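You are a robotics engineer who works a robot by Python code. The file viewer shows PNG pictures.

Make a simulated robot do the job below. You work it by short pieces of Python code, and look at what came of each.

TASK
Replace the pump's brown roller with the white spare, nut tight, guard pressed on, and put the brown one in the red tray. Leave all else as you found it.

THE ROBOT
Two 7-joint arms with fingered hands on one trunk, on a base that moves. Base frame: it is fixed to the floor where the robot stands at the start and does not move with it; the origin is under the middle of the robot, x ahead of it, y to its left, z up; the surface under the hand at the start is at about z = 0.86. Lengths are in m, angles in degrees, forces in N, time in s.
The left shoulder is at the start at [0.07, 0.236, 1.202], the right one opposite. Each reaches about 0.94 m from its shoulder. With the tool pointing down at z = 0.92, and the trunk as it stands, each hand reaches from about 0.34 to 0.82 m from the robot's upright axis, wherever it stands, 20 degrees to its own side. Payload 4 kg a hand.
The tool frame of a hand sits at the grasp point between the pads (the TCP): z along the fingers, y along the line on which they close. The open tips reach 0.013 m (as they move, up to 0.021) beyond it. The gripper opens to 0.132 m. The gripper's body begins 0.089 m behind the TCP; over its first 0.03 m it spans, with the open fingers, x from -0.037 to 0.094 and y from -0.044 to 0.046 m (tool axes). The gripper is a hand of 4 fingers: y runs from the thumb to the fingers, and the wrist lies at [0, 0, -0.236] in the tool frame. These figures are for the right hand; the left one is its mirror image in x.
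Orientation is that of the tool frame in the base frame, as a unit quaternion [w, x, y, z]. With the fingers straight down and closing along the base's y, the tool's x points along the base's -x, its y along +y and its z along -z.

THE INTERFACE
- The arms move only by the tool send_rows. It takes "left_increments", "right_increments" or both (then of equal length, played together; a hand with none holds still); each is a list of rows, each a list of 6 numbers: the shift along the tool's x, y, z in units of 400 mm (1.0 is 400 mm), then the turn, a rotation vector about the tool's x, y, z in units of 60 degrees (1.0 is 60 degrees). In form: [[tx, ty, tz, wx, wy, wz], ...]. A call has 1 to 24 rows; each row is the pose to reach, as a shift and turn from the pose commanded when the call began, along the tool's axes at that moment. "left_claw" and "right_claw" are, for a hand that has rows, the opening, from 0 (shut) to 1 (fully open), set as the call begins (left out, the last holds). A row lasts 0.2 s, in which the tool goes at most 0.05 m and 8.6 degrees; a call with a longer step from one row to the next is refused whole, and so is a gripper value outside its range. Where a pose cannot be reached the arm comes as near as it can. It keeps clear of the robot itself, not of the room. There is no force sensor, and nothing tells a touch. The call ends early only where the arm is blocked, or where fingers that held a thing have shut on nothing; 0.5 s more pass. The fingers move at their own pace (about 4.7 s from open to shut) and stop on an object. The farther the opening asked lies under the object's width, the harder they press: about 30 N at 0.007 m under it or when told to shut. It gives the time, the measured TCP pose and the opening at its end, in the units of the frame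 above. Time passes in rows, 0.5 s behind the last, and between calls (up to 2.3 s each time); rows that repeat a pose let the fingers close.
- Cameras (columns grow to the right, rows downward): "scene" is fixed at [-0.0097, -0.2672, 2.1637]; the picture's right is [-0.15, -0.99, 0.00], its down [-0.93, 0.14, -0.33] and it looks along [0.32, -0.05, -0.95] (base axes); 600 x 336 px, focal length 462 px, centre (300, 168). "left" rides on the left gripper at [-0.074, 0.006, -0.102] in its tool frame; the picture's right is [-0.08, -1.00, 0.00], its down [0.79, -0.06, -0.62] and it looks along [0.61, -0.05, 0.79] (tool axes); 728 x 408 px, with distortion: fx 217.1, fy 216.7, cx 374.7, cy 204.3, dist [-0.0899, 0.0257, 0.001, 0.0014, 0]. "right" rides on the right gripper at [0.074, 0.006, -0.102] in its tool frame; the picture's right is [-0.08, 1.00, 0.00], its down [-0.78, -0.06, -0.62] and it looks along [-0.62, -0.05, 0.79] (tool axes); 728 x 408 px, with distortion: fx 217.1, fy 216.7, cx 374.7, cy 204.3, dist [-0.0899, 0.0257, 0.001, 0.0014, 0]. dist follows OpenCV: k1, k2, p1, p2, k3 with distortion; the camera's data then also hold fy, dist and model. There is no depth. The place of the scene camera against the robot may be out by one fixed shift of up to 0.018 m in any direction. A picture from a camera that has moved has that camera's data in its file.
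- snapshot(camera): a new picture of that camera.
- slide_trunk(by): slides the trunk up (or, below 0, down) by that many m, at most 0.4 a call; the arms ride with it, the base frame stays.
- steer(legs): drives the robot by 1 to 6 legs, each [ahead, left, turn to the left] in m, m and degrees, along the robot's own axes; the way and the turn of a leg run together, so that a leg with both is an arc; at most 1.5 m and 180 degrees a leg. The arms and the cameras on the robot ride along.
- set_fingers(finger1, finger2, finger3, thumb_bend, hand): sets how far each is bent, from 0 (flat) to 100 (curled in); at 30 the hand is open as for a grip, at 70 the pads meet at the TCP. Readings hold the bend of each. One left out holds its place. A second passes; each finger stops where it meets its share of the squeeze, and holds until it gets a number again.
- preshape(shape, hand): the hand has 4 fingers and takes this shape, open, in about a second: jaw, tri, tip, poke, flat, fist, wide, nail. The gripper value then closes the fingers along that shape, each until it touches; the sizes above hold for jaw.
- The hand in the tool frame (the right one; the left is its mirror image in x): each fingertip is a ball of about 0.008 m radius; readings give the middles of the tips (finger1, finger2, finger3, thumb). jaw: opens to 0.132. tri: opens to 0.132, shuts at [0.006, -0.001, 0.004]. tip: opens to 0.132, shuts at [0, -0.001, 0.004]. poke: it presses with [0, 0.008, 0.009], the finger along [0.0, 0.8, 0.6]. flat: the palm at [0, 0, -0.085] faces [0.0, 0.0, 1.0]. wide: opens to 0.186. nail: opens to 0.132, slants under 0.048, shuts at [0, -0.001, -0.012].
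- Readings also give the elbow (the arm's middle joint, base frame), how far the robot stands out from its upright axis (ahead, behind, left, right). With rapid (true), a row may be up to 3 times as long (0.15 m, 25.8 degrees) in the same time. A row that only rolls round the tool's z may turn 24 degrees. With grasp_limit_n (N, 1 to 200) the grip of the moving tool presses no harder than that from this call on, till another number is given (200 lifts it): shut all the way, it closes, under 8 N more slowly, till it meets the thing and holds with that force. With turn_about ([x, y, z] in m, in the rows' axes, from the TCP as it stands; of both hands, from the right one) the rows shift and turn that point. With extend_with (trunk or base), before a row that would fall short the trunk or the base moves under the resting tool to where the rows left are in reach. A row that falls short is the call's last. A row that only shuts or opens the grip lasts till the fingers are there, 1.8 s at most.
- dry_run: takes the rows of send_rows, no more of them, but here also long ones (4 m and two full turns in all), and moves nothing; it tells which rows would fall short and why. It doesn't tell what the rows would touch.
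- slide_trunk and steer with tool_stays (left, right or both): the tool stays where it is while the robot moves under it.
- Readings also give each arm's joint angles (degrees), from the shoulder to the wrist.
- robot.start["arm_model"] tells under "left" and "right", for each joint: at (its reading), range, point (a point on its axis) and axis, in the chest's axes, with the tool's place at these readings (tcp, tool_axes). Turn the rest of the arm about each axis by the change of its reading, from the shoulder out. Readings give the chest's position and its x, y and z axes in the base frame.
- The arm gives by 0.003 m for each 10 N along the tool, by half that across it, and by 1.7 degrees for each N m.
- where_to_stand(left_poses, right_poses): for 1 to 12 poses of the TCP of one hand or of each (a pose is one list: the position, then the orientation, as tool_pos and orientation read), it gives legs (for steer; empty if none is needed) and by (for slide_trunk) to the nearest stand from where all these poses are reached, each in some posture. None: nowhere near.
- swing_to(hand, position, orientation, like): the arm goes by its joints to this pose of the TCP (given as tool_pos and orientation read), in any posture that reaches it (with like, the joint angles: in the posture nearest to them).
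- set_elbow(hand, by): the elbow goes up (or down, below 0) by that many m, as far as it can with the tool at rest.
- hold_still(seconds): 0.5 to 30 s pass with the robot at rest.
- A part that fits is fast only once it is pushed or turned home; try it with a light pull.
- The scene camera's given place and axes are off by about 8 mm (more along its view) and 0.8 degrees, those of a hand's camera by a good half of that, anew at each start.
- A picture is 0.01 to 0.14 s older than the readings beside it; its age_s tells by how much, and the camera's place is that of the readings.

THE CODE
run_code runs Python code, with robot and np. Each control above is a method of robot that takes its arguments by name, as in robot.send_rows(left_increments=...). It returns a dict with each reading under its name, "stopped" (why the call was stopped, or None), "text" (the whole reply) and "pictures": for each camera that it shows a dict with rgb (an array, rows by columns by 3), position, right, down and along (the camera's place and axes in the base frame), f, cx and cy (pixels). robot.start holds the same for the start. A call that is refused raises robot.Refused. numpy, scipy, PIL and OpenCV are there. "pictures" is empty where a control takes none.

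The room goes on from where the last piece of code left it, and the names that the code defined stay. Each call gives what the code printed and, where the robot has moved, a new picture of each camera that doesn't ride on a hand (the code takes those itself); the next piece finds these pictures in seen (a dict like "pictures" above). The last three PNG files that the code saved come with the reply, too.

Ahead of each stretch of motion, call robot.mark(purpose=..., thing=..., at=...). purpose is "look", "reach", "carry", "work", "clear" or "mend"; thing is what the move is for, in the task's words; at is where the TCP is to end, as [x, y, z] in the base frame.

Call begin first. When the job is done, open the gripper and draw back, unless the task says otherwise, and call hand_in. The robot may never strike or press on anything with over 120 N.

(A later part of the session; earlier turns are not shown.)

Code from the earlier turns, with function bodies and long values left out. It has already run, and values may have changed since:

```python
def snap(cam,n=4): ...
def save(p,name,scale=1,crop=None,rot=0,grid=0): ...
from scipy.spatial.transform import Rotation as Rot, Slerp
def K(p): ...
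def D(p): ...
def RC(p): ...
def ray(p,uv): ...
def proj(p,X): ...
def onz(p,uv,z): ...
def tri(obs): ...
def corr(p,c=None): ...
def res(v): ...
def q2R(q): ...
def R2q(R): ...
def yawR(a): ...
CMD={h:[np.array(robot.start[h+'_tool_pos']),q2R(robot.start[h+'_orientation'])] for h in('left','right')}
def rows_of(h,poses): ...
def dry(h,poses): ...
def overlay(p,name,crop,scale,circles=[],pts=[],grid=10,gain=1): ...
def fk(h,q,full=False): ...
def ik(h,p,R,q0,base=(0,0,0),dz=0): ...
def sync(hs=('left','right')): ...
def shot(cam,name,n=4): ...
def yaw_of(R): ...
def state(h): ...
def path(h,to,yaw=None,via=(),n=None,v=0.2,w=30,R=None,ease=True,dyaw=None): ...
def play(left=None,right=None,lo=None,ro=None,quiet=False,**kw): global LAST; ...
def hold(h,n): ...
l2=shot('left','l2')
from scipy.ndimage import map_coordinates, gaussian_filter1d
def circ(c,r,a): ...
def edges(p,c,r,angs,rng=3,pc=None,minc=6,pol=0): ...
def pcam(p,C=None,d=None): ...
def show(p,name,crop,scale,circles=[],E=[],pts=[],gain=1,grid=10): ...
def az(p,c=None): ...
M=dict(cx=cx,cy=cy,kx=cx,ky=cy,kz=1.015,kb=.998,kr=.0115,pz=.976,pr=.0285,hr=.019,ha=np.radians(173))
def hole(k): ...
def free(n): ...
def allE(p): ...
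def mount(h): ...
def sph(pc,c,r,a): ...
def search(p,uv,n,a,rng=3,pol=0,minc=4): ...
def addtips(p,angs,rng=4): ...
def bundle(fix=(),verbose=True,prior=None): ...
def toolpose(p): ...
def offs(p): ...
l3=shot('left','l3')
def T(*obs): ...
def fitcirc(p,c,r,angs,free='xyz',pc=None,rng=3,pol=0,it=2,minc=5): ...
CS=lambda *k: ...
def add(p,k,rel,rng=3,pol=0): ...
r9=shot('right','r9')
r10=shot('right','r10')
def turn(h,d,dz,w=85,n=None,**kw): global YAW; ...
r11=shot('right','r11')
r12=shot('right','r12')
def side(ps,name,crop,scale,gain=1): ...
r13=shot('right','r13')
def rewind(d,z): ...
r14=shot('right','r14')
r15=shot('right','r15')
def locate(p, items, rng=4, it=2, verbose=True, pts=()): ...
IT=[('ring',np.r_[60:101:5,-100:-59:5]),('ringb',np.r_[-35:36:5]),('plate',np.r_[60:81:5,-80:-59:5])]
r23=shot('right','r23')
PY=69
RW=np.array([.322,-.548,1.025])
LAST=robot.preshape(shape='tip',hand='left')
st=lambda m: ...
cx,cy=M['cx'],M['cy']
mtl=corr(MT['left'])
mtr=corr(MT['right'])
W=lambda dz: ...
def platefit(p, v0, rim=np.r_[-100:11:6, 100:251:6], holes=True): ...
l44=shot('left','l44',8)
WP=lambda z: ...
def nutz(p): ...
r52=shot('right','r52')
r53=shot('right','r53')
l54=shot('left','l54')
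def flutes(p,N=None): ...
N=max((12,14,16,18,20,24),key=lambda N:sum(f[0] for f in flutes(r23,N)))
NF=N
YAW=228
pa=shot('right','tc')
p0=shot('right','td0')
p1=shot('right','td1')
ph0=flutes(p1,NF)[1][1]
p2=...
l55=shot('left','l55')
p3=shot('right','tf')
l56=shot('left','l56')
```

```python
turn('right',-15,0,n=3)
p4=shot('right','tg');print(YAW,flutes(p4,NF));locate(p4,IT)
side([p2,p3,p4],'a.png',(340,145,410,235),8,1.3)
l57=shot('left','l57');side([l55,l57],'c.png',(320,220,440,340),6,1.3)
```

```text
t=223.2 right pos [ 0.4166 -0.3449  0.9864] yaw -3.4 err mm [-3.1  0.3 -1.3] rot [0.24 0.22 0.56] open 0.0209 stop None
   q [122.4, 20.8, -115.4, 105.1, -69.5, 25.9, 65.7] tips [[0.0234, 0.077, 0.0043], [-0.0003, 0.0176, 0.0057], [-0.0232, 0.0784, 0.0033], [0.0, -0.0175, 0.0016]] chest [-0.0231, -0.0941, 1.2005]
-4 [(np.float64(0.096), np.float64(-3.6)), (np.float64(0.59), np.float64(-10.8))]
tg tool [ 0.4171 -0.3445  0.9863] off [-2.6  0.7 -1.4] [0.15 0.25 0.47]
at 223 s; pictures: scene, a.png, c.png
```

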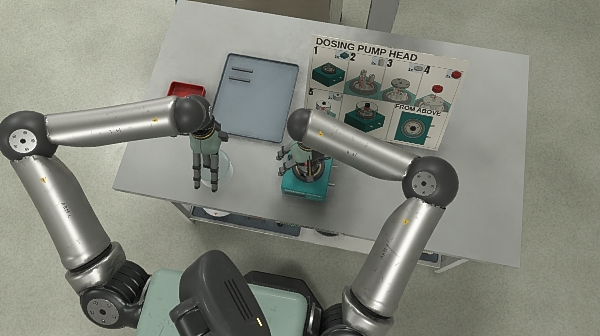

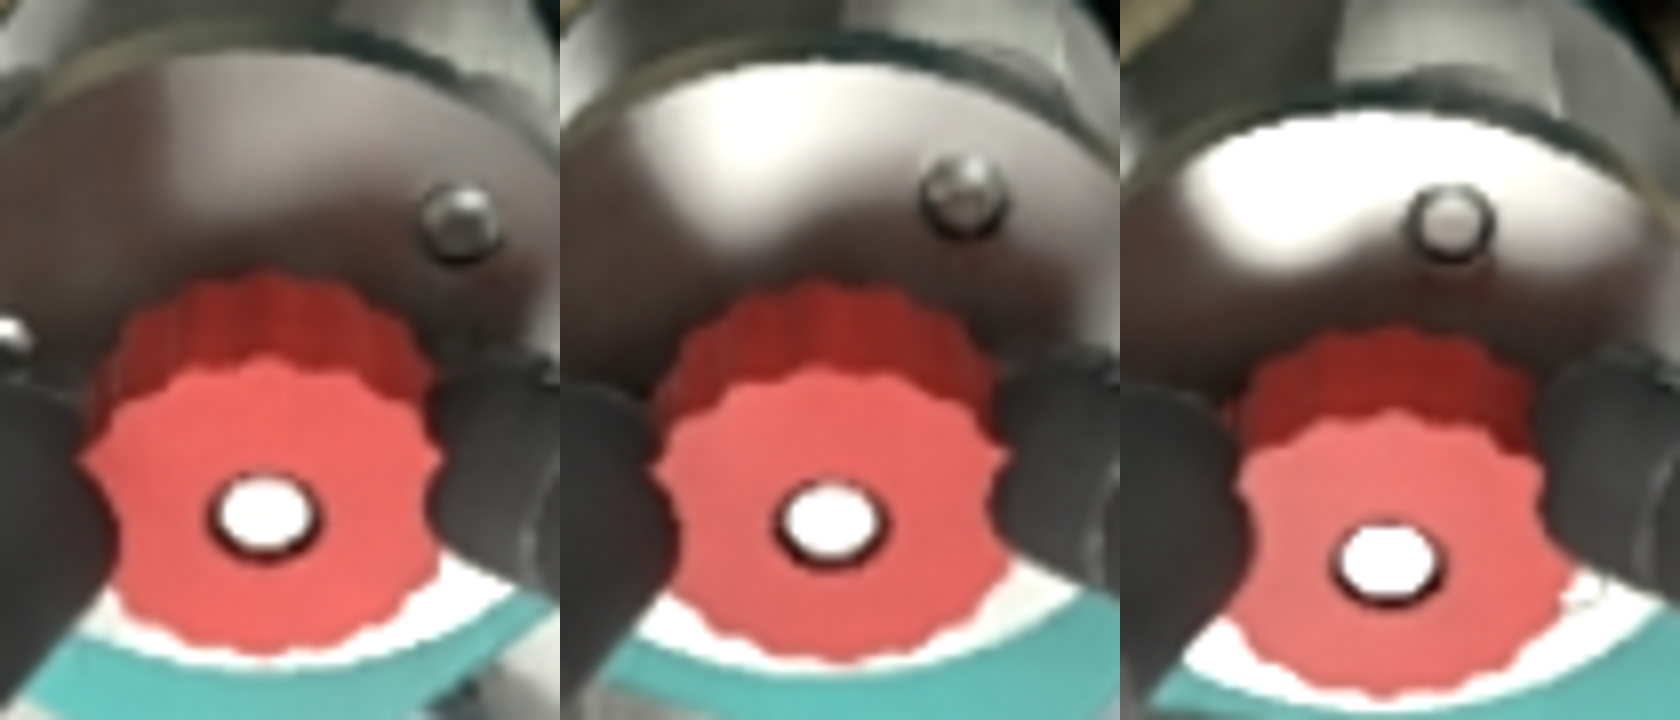

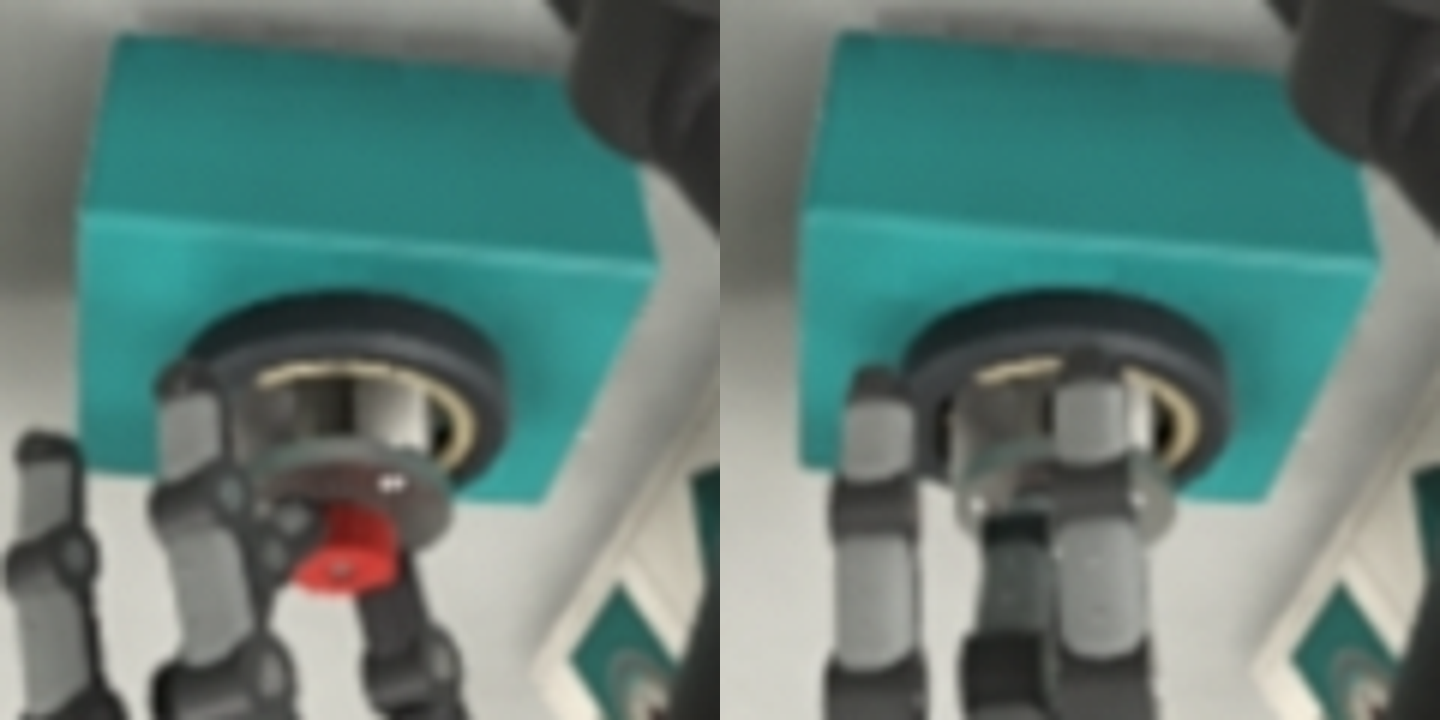

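```python
l57['d']=l44['d']
vk,E=fitcirc(l57,[.4802,-.0732,.9392],.0115,az(l57,[.4802,-.0732])+np.r_[80:281:10],'xy',rng=5,pol=1)
fitcirc(l44,[.4802,-.0732,.9392],.0115,az(l44,[.4802,-.0732])+np.r_[80:281:10],'xy',rng=5,pol=1)
robot.mark(purpose='clear',thing="the nut",at=list(RW))
play(right=hold('right',1),ro=0.046)
r58=shot('right','r58');nutz(r58);print(flutes(r58,NF))
assert LAST['right_opening']>.04
CMD['left']=list(toolpose(l44))
KG=np.array([vk[0],vk[1],.9375])
robot.mark(purpose='reach',thing="the guard's knob",at=list(KG))
a=CMD['right'][0]
tr=path('right',RW,PY,via=[a+[0,0,.055]],n=13)
tl=path('left',KG+[0,0,.035],50,via=[KG+[0,0,.07]],n=13)
play(left=tl,right=tr)
l59=shot('left','l59');r59=shot('right','r59')
vk,E=fitcirc(l59,[0,0,.0333],.0115,range(-80,81,8),'xyz',mtl,rng=5,pol=1)
vk2,E=fitcirc(l59,[0,0,.0333],.0115,range(-80,81,8),'xy',mtl,rng=5,pol=1)
side([r9,r58],'a.png',(320,135,430,240),7,1.3)
show(l59,'b.png',(280,70,460,240),5,[],E)
show(r59,'c.png',(320,250,430,340),10,CS('nut','plate'),gain=1.2)
```

```text
l57 circle [ 0.4809 -0.0733  0.9392  0.0115] n 21 mad 0.1
l44 circle [ 0.481  -0.0742  0.9392  0.0115] n 21 mad 0.08
t=224.9 right pos [ 0.4216 -0.3434  0.9868] yaw -4.2 err mm [ 1.9  1.8 -0.9] rot [-0.01 -0.23 -0.24] open 0.0471 stop None
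   q [122.5, 20.7, -115.3, 104.8, -69.5, 25.5, 66.2] tips [[0.0225, 0.101, -0.0091], [0.0001, 0.0305, 0.0047], [-0.0239, 0.0991, -0.0092], [0.0002, -0.0329, 0.0022]] chest [-0.0207, -0.0941, 1.2011]
r58 tool [ 0.4226 -0.3445  0.9876] off [ 2.9  0.7 -0.1] [-0.01 -0.17 -0.07]
r58 circle [ 0.     -0.0011  0.0016  0.0041] n 24 mad 0.36
nut top [ 0.4225 -0.3456  0.986 ]
[(np.float64(0.017), np.float64(-5.9)), (np.float64(0.094), np.float64(2.9))]
t=228.6 left pos [ 0.4805 -0.0722  0.9728] yaw 50.1 err mm [-0.4  1.1  0.3] rot [ 0.14 -0.57  0.05] open 0.0411 stop None
   q [129.7, 35.9, -125.8, 119.2, -66.0, 21.8, -32.0] tips [[-0.0233, 0.101, -0.0102], [-0.0013, 0.0289, 0.0053], [0.0231, 0.1033, -0.0124], [-0.0003, -0.0307, 0.004]] chest [-0.0226, -0.0939, 1.2011]
t=228.6 right pos [ 0.3232 -0.5467  1.0248] yaw 68.8 err mm [ 1.2  1.3 -0.2] rot [-0.09 -0.06 -0.19] open 0.0471 stop None
   q [142.8, 46.3, -137.3, 113.2, -72.3, 28.7, -32.0] tips [[0.0226, 0.0999, -0.0097], [0.0001, 0.0305, 0.0047], [-0.0234, 0.1022, -0.0121], [0.0002, -0.0329, 0.0022]] chest [-0.0226, -0.0939, 1.2011]
l59 circle [-0.0016  0.0002  0.0299  0.0115] n 21 mad 0.05
l59 circle [0.0007 0.0002 0.0333 0.0115] n 21 mad 0.09
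at 229 s; pictures: scene, a.png, b.png, c.png
```

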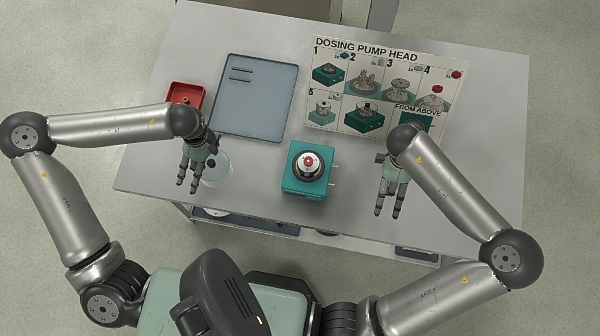

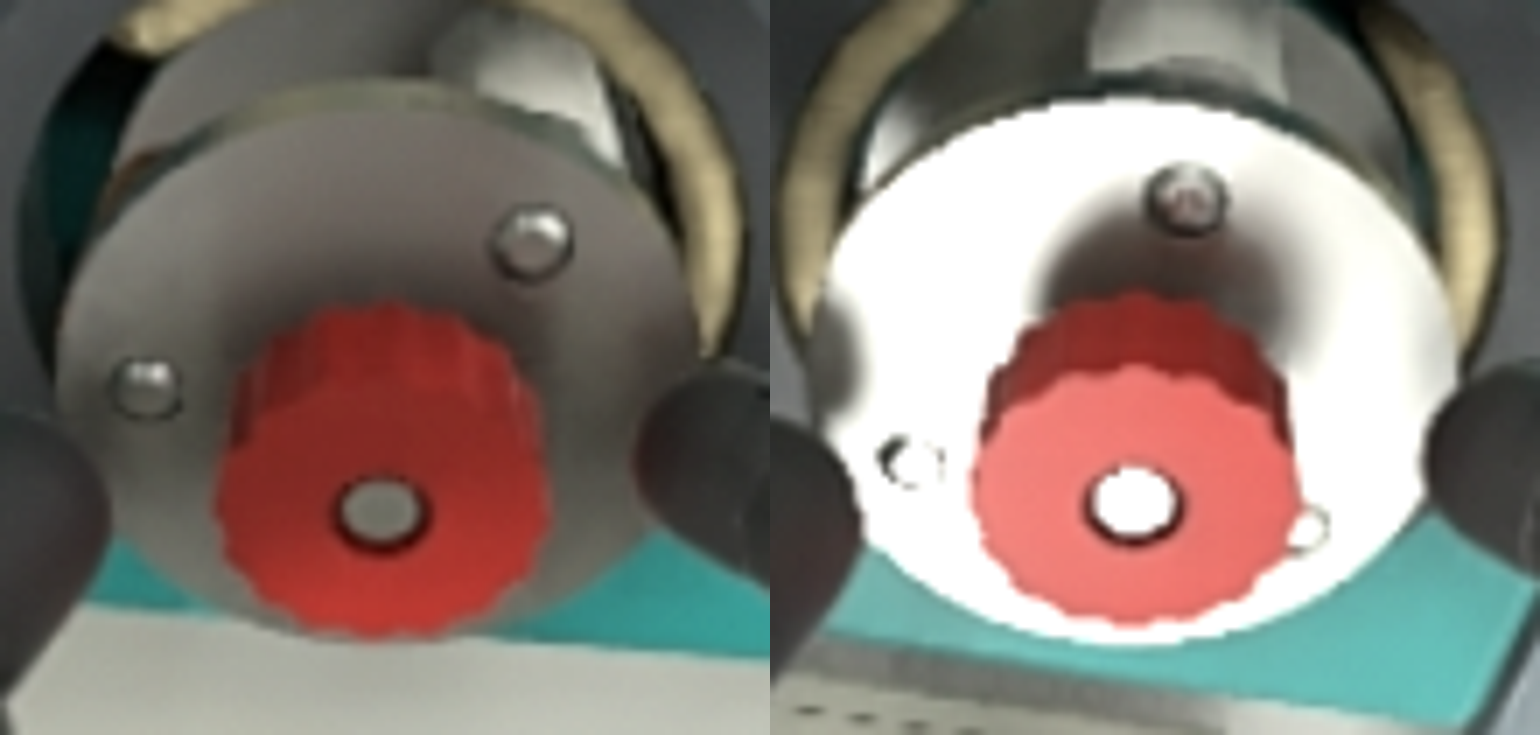

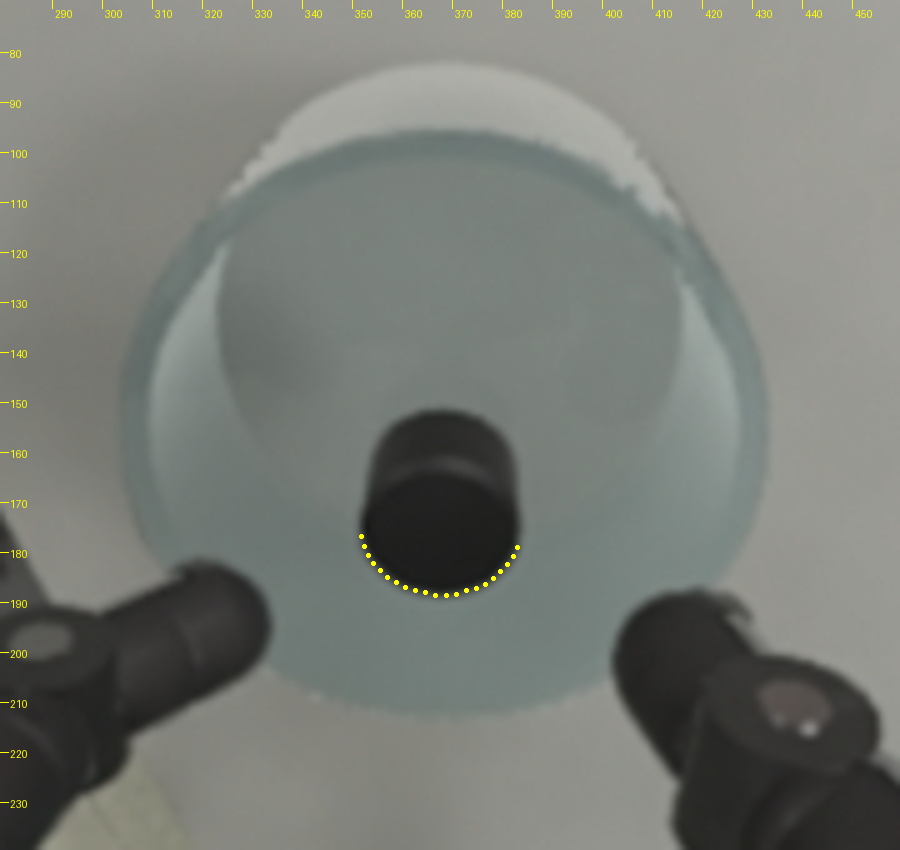

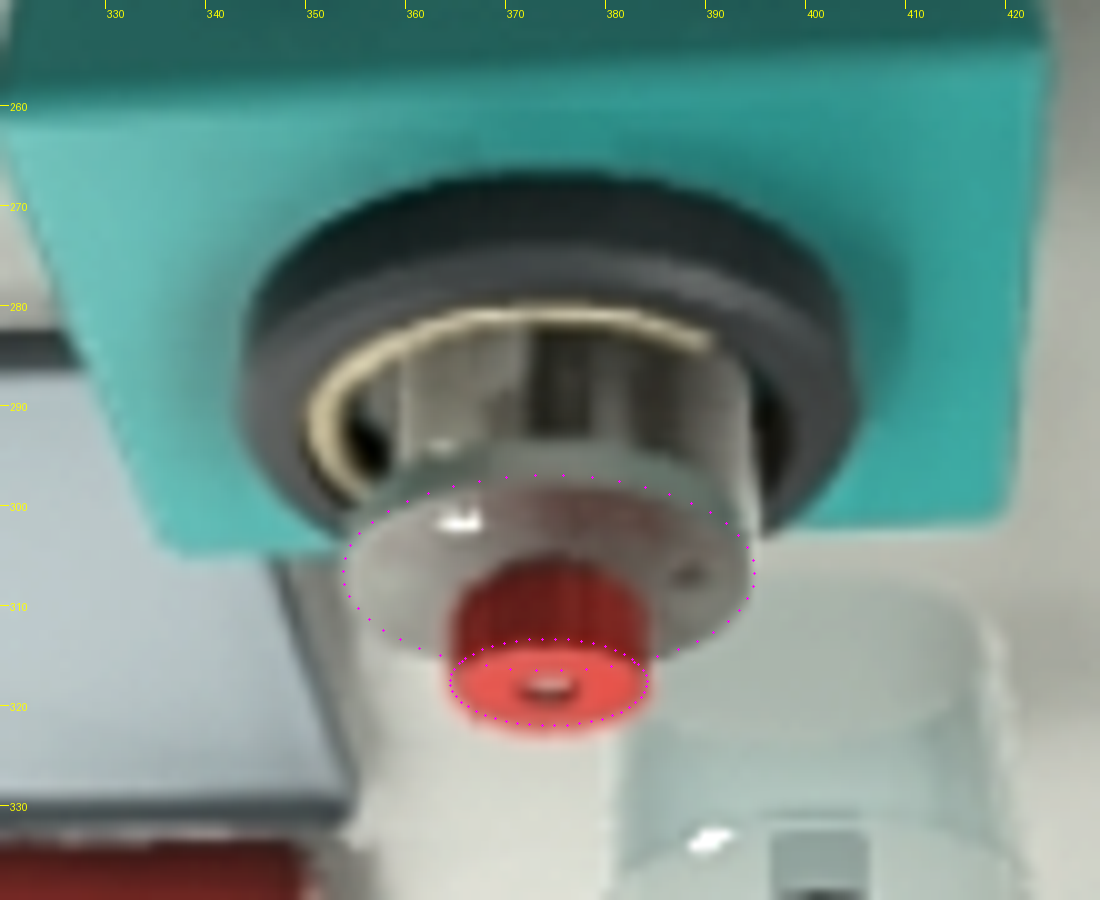

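```python
g,E=fitcirc(l2,[M['kx'],M['ky'],M['kb']-.0005],.0505,az(l2)+np.r_[60:85:5,150:215:5,250:300:5],'r',rng=4,minc=1.5)
GR=g[3]
vg,E=fitcirc(l59,[0,0,.0333+.0175],GR,np.r_[-20:21:5,70:291:5],'xyz',mtl,rng=4,pol=1,minc=1.5)
KG=CMD['left'][0]+CMD['left'][1].apply([vk2[0]*.5,vk2[1]+.0006,.0353])
play(left=path('left',KG,50,n=4))
l60=shot('left','l60')
def guardfit(p):
    vk,E1=fitcirc(p,[0,0,-.002],.0115,range(-56,57,8),'yz',mtl,rng=4,pol=1)
    vg,E2=fitcirc(p,[0,vk[1],vk[2]+.0178],GR,np.r_[-15:16:5,100:261:5],'xy',mtl,rng=4,minc=1.5)
    vb,E3=fitcirc(p,[0,vk[1],vk[2]+.078],GR,np.r_[135:226:4],'xy',mtl,rng=4,minc=1.5)
    return vk,vg,vb,E1+E2+E3
G60=guardfit(l60)
fitcirc(l60,[0,0,.0158],GR,np.r_[-15:16:5,100:261:5],'xyz',mtl,rng=4,minc=1.5)
show(l60,'a.png',(270,70,470,250),5,[],G60[3])
```

```text
l2 circle [ 0.4206 -0.3455  0.9961  0.0511] n 27 mad 0.63
l59 circle [-0.0002  0.0002  0.0492  0.0511] n 53 mad 0.26
t=229.9 left pos [ 0.4809 -0.072   0.9363] yaw 50.1 err mm [ 0.8  1.1 -0.9] rot [ 0.19 -0.42  0.05] open 0.0411 stop None
   q [124.0, 36.5, -124.9, 119.2, -65.8, 16.5, -32.0] tips [[-0.0233, 0.101, -0.0102], [-0.0013, 0.0289, 0.0053], [0.0231, 0.1033, -0.0124], [-0.0003, -0.0307, 0.004]] chest [-0.0225, -0.094, 1.2013]
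l60 circle [ 0.     -0.0007 -0.0027  0.0115] n 15 mad 0.05
l60 circle [-0.0001 -0.0007  0.0151  0.0511] n 40 mad 0.29
l60 circle [ 0.0003 -0.0005  0.0753  0.0511] n 23 mad 0.1
l60 circle [-0.0003 -0.0007  0.0138  0.0511] n 38 mad 0.2
at 230 s; pictures: scene, a.png
```

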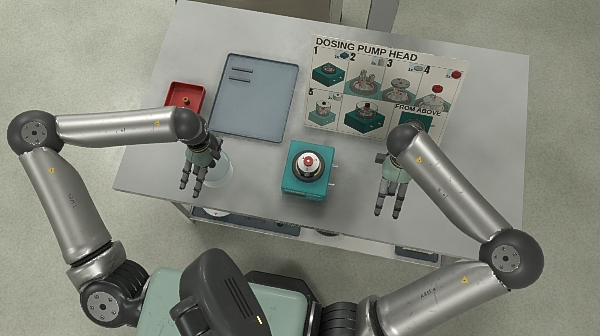

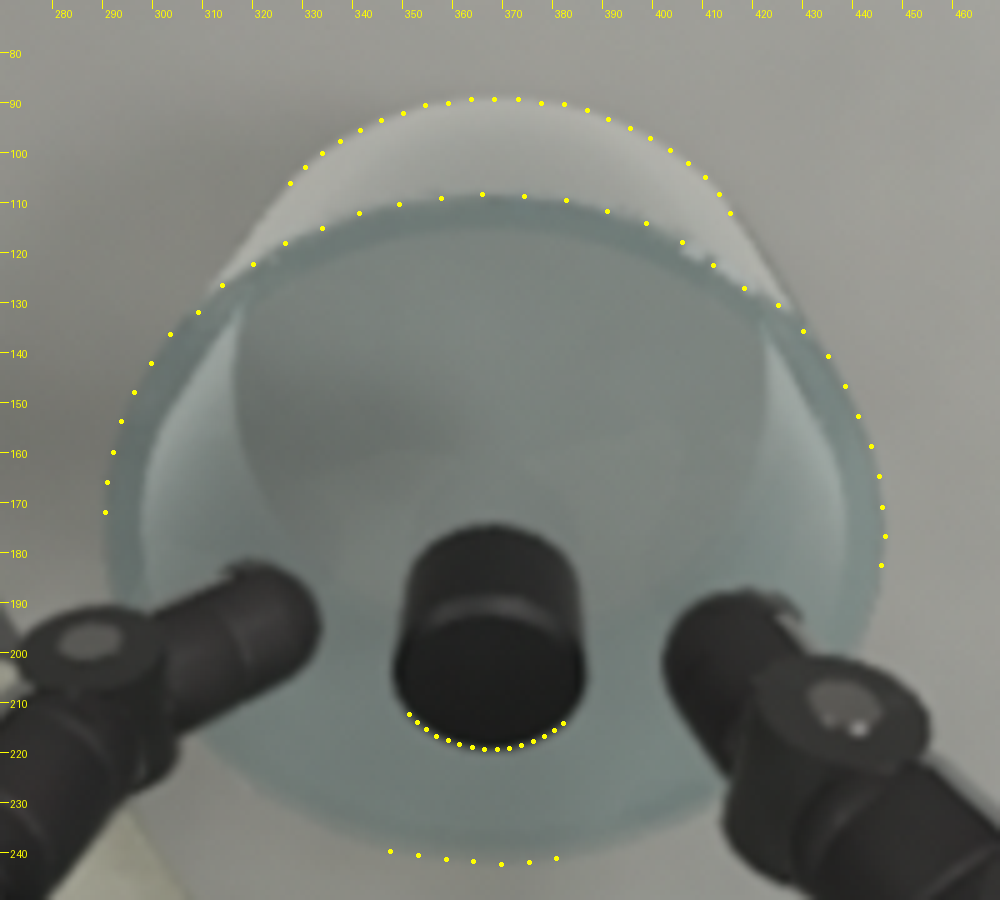

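```python
play(left=hold('left',1),lo=0.0,grasp_limit_n=18)
l61=shot('left','l61');G61=guardfit(l61)
assert .014<LAST['left_opening']<.025
robot.mark(purpose='carry',thing="the guard",at=[cx,cy,1.011])
GH=np.array([cx,cy,1.085])
t=path('left',GH,50,via=[KG+[0,0,.13],[.465,-.15,1.115],GH+[0,.005,.035]],n=17)
print(dry('left',t))
play(left=t)
l62=shot('left','l62');r62=shot('right','r62');G62=guardfit(l62)
a,R=toolpose(l62);print(a+R.apply(G62[2][:3]),a+R.apply(G62[1][:3]),cx,cy)
show(l62,'a.png',(270,60,470,250),5,CS('nut','plate','ring'),G62[3],gain=1.2)
show(r62,'c.png',(310,250,440,365),8,CS('ring'),gain=1.2)
```

```text
t=231.6 left pos [ 0.4806 -0.0724  0.936 ] yaw 50.1 err mm [ 0.5  0.7 -1.2] rot [ 0.19 -0.42  0.05] open 0.0188 stop None
   q [124.0, 36.5, -124.9, 119.2, -65.7, 16.5, -31.9] tips [[-0.0226, 0.0898, -0.0027], [-0.0001, 0.0174, 0.0054], [0.0226, 0.094, -0.0049], [-0.0003, -0.0177, 0.0024]] chest [-0.0226, -0.0941, 1.2013]
l61 circle [ 0.      0.0003 -0.003   0.0115] n 15 mad 0.02
l61 circle [-0.0005  0.0001  0.0148  0.0511] n 35 mad 0.43
l61 circle [-0.0001 -0.0005  0.075   0.0511] n 23 mad 0.09
every row is in reach
left fingertips at the last pose, as now bent (base frame): [[0.366, -0.269, 1.085], [0.407, -0.334, 1.078], [0.334, -0.302, 1.087], [0.434, -0.356, 1.08]]
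t=235.9 left pos [ 0.4202 -0.3453  1.0834] yaw 50.1 err mm [-0.5  0.2 -1.6] rot [ 0.14 -0.57  0.05] open 0.0188 stop None
   q [133.2, -6.9, -115.0, 80.4, -67.4, 46.6, -22.9] tips [[-0.0232, 0.0832, 0.0018], [-0.0001, 0.0174, 0.0054], [0.0232, 0.0781, 0.0038], [-0.0003, -0.0177, 0.0024]] chest [-0.0212, -0.0949, 1.2011]
l62 circle [ 0.      0.0003 -0.0031  0.0115] n 15 mad 0.07
l62 circle [-0.0007 -0.0002  0.0147  0.0511] n 36 mad 0.71
l62 circle [-0.0003 -0.0011  0.0749  0.0511] n 21 mad 0.11
[ 0.4216 -0.346   1.0086] [ 0.4208 -0.3452  1.0688] 0.4206581038223567 -0.3455347211739395
at 236 s; pictures: scene, a.png, c.png
```

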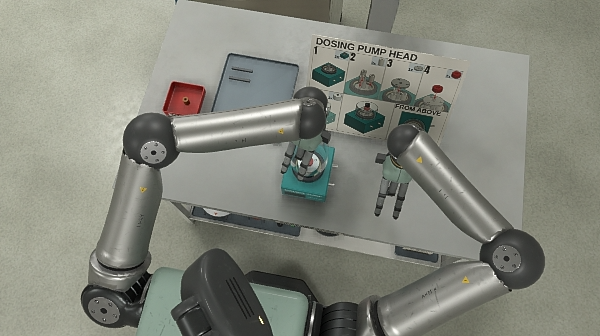

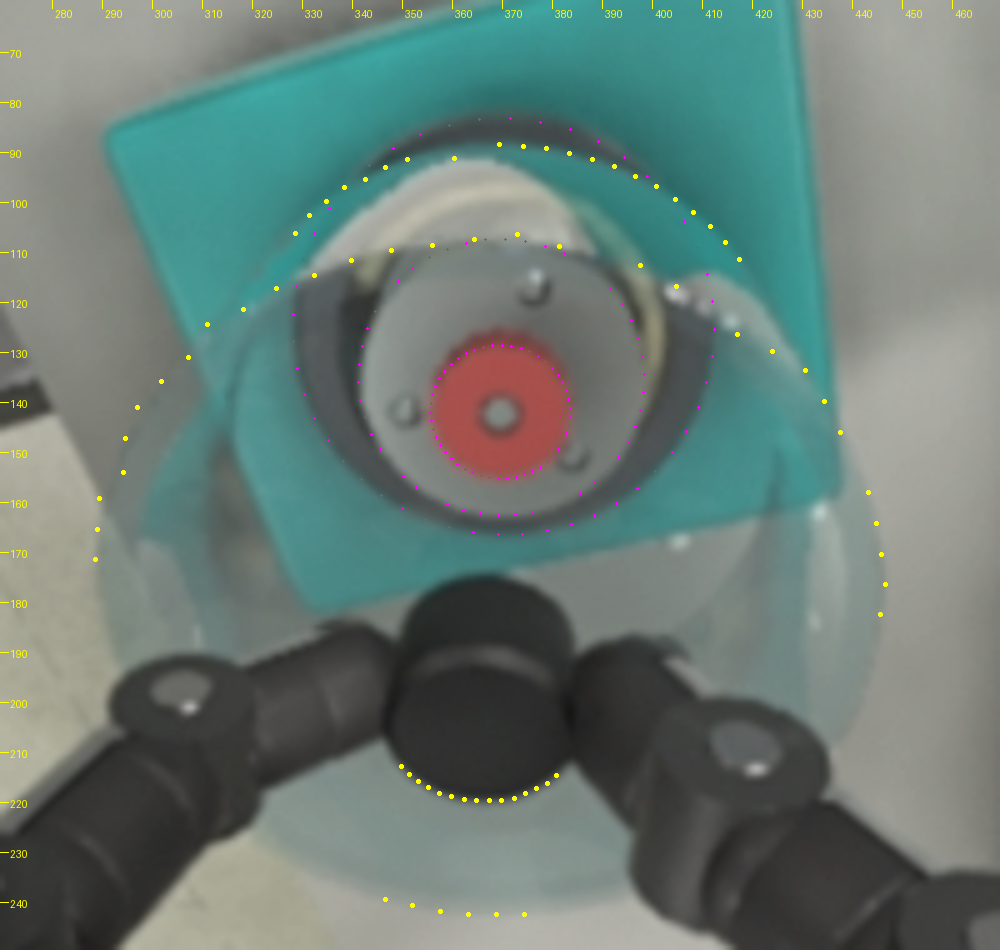

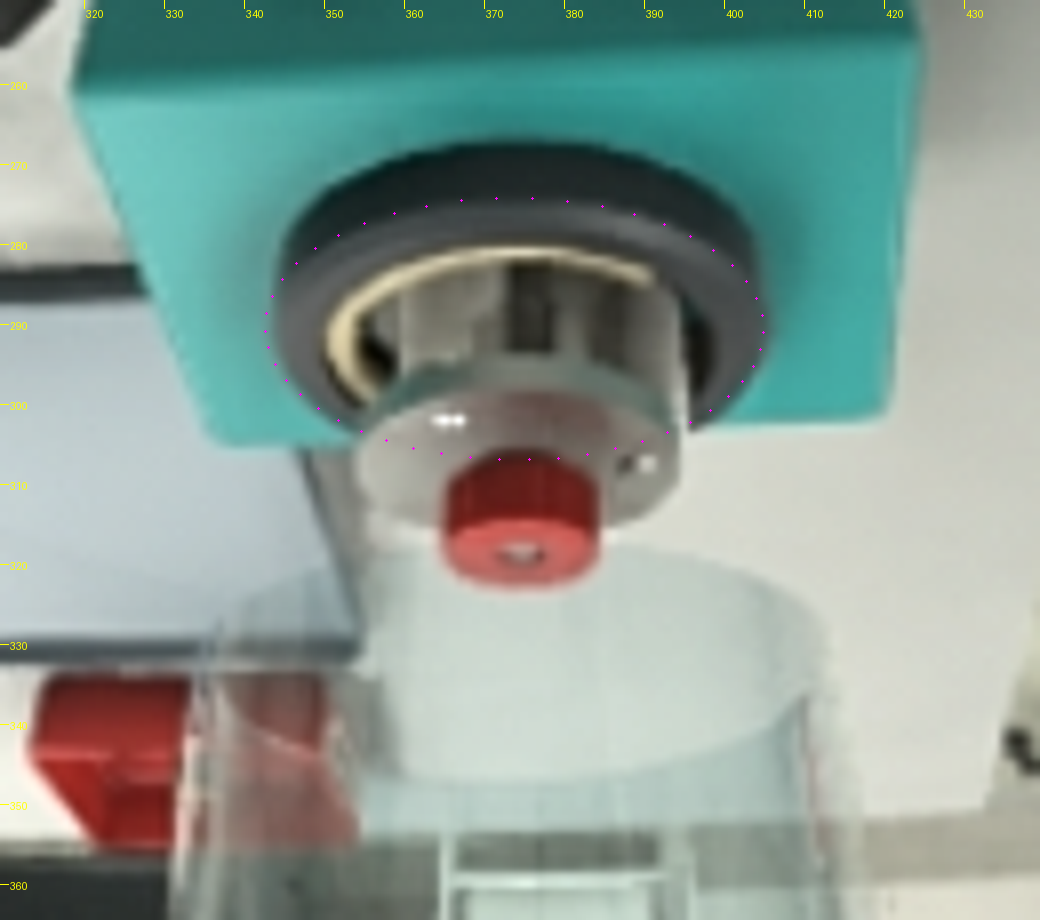

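```python
IT7=[('nut',np.r_[80:281:10]),('plate',np.r_[85:276:8]),('ring',np.r_[90:141:6,-140:-89:6])]
locate(l62,IT7,rng=2.5)
CMD['left']=list(toolpose(l62))
gb=np.array([-.0005,-.0013,.0749]); gt=np.array([-.0001,.0003,-.0031])
ax=(gb-gt)/np.linalg.norm(gb-gt); RG=yawR(50)*Rot.from_rotvec(np.cross(ax,[0,0,1]))
print(RG.apply(ax))
WG=lambda z:np.array([cx,cy,z])-RG.apply(gb)
play(left=path('left',WG(.9535),R=RG,n=6))
l63=shot('left','l63');r63=shot('right','r63');G63=guardfit(l63)
locate(l63,[('nut',np.r_[80:111:10,250:281:10]),('plate',np.r_[70:131:6,-130:-69:6]),('ring',np.r_[70:111:6,-110:-69:6])],rng=2.5)
a,R=toolpose(l63);print(a+R.apply(gb),a+R.apply(gt),cx,cy)
locate(r63,[('ringb',np.r_[-70:71:7]),('nut',np.r_[90:271:15])],rng=2.5)
show(l63,'a.png',(270,60,470,250),5,CS('nut','plate','ring'),G63[3],gain=1.2)
show(r63,'c.png',(310,250,440,365),8,[((cx,cy,.9535),GR),((cx,cy,.9535+.0605),GR)],gain=1.2)
```

```text
l62 tool [ 0.4199 -0.3456  1.0834] off [-0.7 -0.  -1.6] [ 0.17 -0.47  0.09]
[ 0. -0. -1.]
t=237.5 left pos [ 0.4211 -0.3458  1.0279] yaw 50.1 err mm [ 0.3 -0.  -0.5] rot [ 0.11 -0.03  0.05] open 0.0186 stop None
   q [127.7, -6.9, -116.7, 82.6, -63.6, 41.9, -19.8] tips [[-0.0232, 0.0832, 0.0018], [-0.0001, 0.0174, 0.0054], [0.0232, 0.0781, 0.0038], [-0.0003, -0.0177, 0.0024]] chest [-0.0214, -0.0946, 1.2036]
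l63 circle [ 0.      0.0003 -0.0031  0.0115] n 15 mad 0.08
l63 circle [-0.0006 -0.0004  0.0147  0.0511] n 38 mad 0.63
l63 circle [-0.0002 -0.0011  0.0749  0.0511] n 23 mad 0.12
l63 tool [ 0.42   -0.3451  1.0285] off [-0.8  0.7  0.1] [ 0.08 -0.14 -0.04]
[ 0.4201 -0.3447  0.9536] [ 0.4199 -0.3448  1.0316] 0.4206581038223567 -0.3455347211739395
r63 tool [ 0.3219 -0.5474  1.0248] off [-0.1  0.6 -0.2] [-0.06  0.05 -0.37]
at 237 s; pictures: scene, a.png, c.png
```

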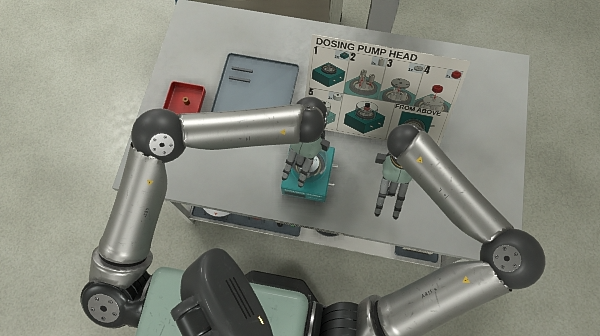

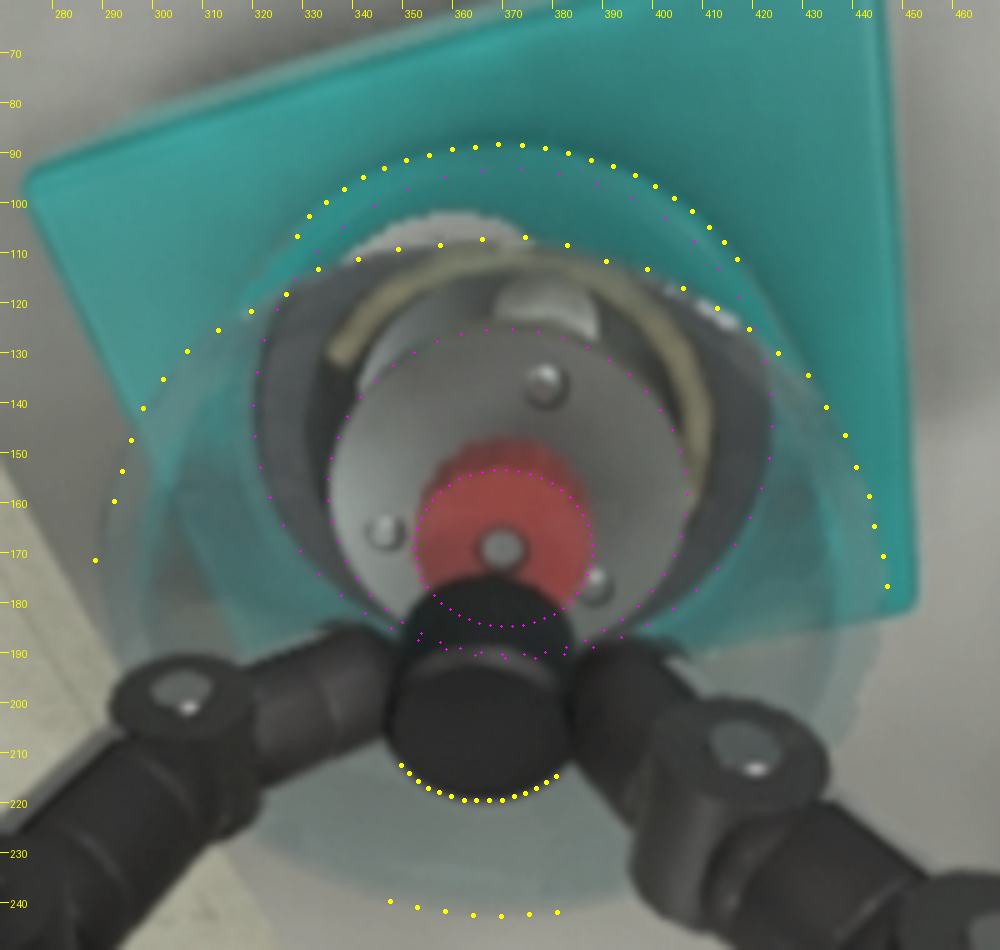

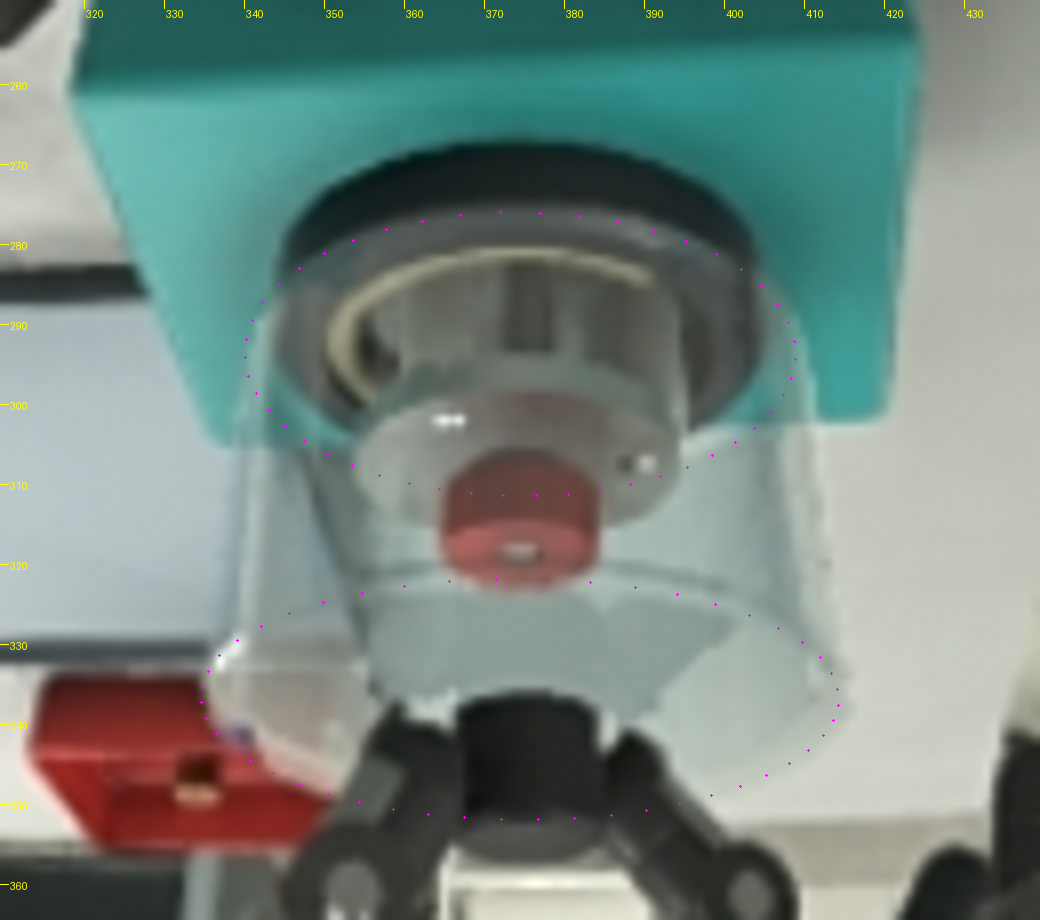

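```python
dg=np.array([.0006,-.0005,0])
robot.mark(purpose='work',thing="the guard",at=list(WG(.9358)+dg))
play(left=path('left',WG(.9358)+dg,via=[WG(.952)+dg],n=6))
IT8=[('plate',np.r_[50:86:5,-85:-49:5]),('ring',np.r_[66:101:5,-100:-65:5]),('plate',np.r_[-40:-10:5])]
def gcheck(n):
    l=shot('left','l'+n);r=shot('right','r'+n,8);G=guardfit(l)
    locate(l,IT8,rng=3);a,R=toolpose(l);print('knob top by left',a+R.apply(G[0][:3]))
    locate(r,[('nut',np.r_[90:271:15]),('plate',np.r_[90:131:6,-130:-89:6])],rng=2.5)
    return l,r
l64,r64=gcheck('64')
locate(l3,IT8,rng=3);a,R=toolpose(l3);vk,E=fitcirc(l3,[0,.003,-.003],.0115,range(-56,57,8),'yz',mtl,rng=4,pol=1);print('start',a+R.apply(vk[:3]),M['kz'])
GC=[((cx,cy,M['tz']),GR),((cx,cy,M['kb']-.0005),GR)]+CS('knobtop','knobbot','nut')
show(l64,'a.png',(270,60,470,250),5,CS('knobtop','plate','ring'),gain=1.2)
show(r64,'c.png',(310,250,440,365),8,GC,gain=1.2)
```

```text
t=238.8 left pos [ 0.4214 -0.3445  1.0119] yaw 50.1 err mm [0.  1.8 1.2] rot [ 0.06 -0.18  0.05] open 0.018 stop None
   q [125.9, -6.9, -117.1, 83.1, -62.8, 39.9, -19.2] tips [[-0.0232, 0.0832, 0.0018], [-0.0001, 0.0174, 0.0054], [0.0231, 0.0775, 0.0045], [-0.0001, -0.0173, 0.0032]] chest [-0.0216, -0.0945, 1.2037]
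l64 circle [ 0.      0.0002 -0.003   0.0115] n 15 mad 0.08
l64 circle [-0.0007 -0.0003  0.0148  0.0511] n 37 mad 0.6
l64 circle [-0.0007 -0.0011  0.075   0.0511] n 21 mad 0.16
l64 tool [ 0.4208 -0.3456  1.0118] off [-0.5  0.6  1.1] [-0.02 -0.28  0.07]
knob top by left [ 0.4207 -0.3455  1.0148]
r64 tool [ 0.3221 -0.5468  1.0249] off [ 0.1  1.2 -0.1] [-0.06  0.07 -0.36]
l3 tool [ 0.422  -0.3475  1.0108] off [ 1.  -1.9  0. ] [ 0.04 -0.01  0.38]
l3 circle [ 0.      0.0025 -0.0036  0.0115] n 15 mad 0.06
start [ 0.42   -0.3458  1.0145] 1.0138963720812133
at 239 s; pictures: scene, a.png, c.png
```

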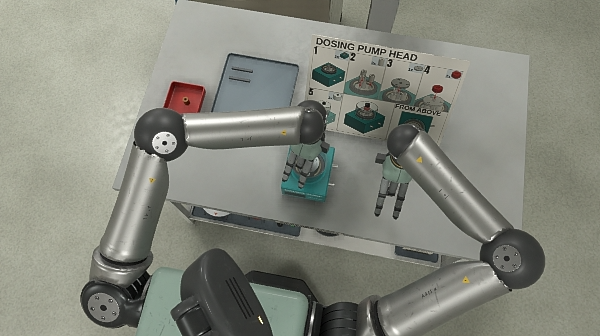

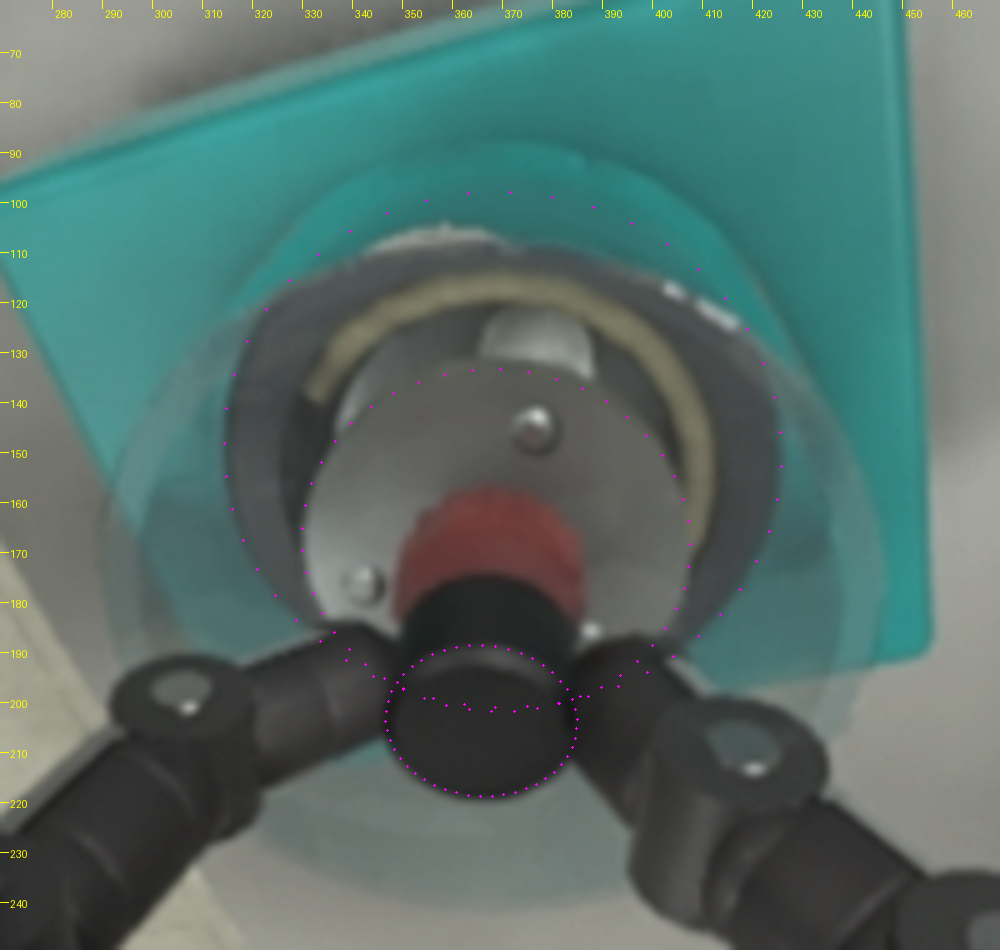

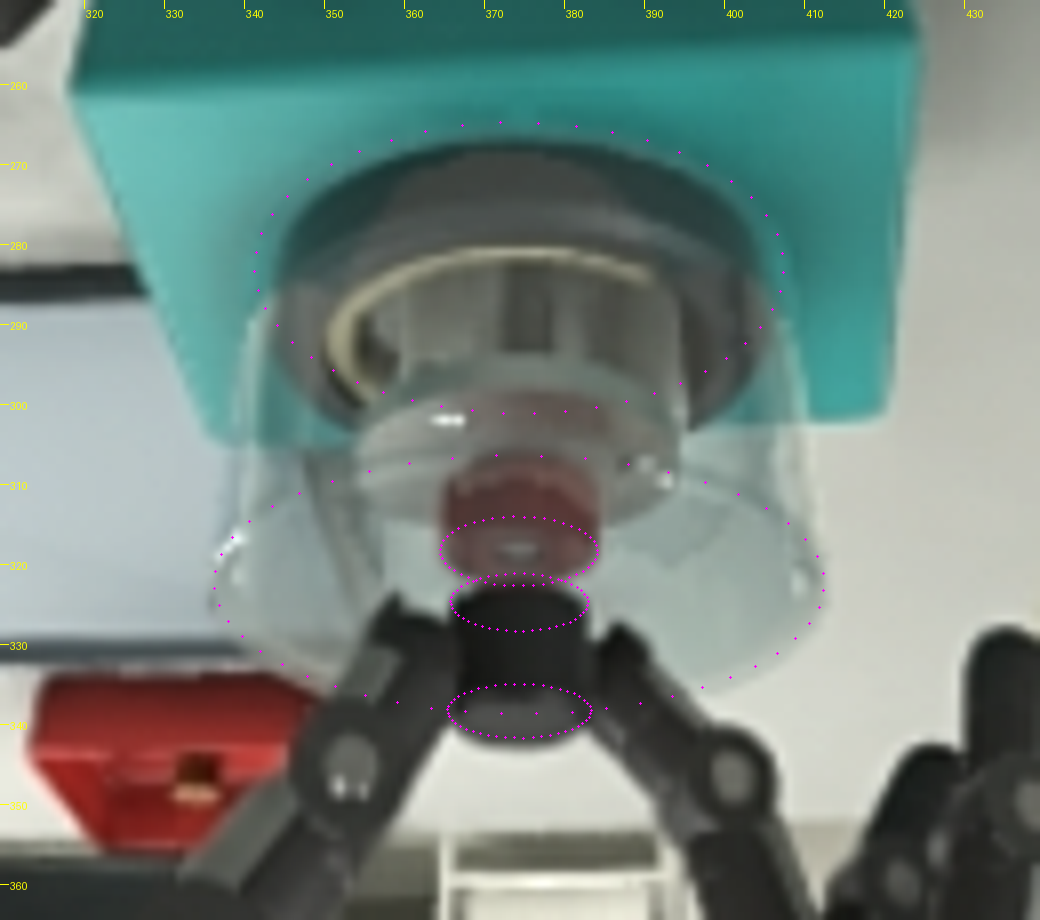

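```python
G0=CMD['left'][0].copy()
t=path('left',G0-[0,0,.011],n=5);t+=[t[-1]]
play(left=t,grasp_limit_n=25)
l65,r65=gcheck('65')
def knobz(r):
    v,E=fitcirc(r,[M['kx'],M['ky'],M['kz']],M['kr'],az(r)+np.r_[120:241:8],'z',rng=3,pol=1);return v[2]
print(knobz(r64),knobz(r65))
show(l65,'a.png',(270,60,470,250),5,CS('knobtop','plate','ring'),gain=1.2)
show(r65,'c.png',(310,250,440,365),8,GC,gain=1.2)
```

```text
t=240.1 left pos [ 0.4231 -0.345   1.0087] yaw 50.1 err mm [1.7 1.3 9. ] rot [-0.36 -0.38  0.06] open 0.0202 stop None
   q [125.3, -6.7, -117.1, 83.0, -62.5, 39.3, -19.2] tips [[-0.0232, 0.0832, 0.0018], [-0.0001, 0.0177, 0.0038], [0.0231, 0.0775, 0.0045], [-0.0003, -0.0164, 0.0019]] chest [-0.0219, -0.0944, 1.2014]
l65 circle [ 0.      0.0013 -0.0042  0.0115] n 15 mad 0.04
l65 circle [-0.0008  0.0006  0.0136  0.0511] n 36 mad 0.63
l65 circle [-0.0012  0.0004  0.0738  0.0511] n 19 mad 0.16
l65 tool [ 0.4216 -0.3456  1.0089] off [0.2 0.7 9.2] [-0.55 -0.43  0.05]
knob top by left [ 0.4206 -0.3447  1.0131]
r65 tool [ 0.322  -0.5456  1.0248] off [-0.   2.4 -0.2] [-0.08  0.01 -0.23]
r64 circle [ 0.4206 -0.3455  1.0154  0.0115] n 16 mad 0.1
r65 circle [ 0.4206 -0.3455  1.0144  0.0115] n 16 mad 0.08
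1.015407110067677 1.014379207027913
at 240 s; pictures: scene, a.png, c.png
```

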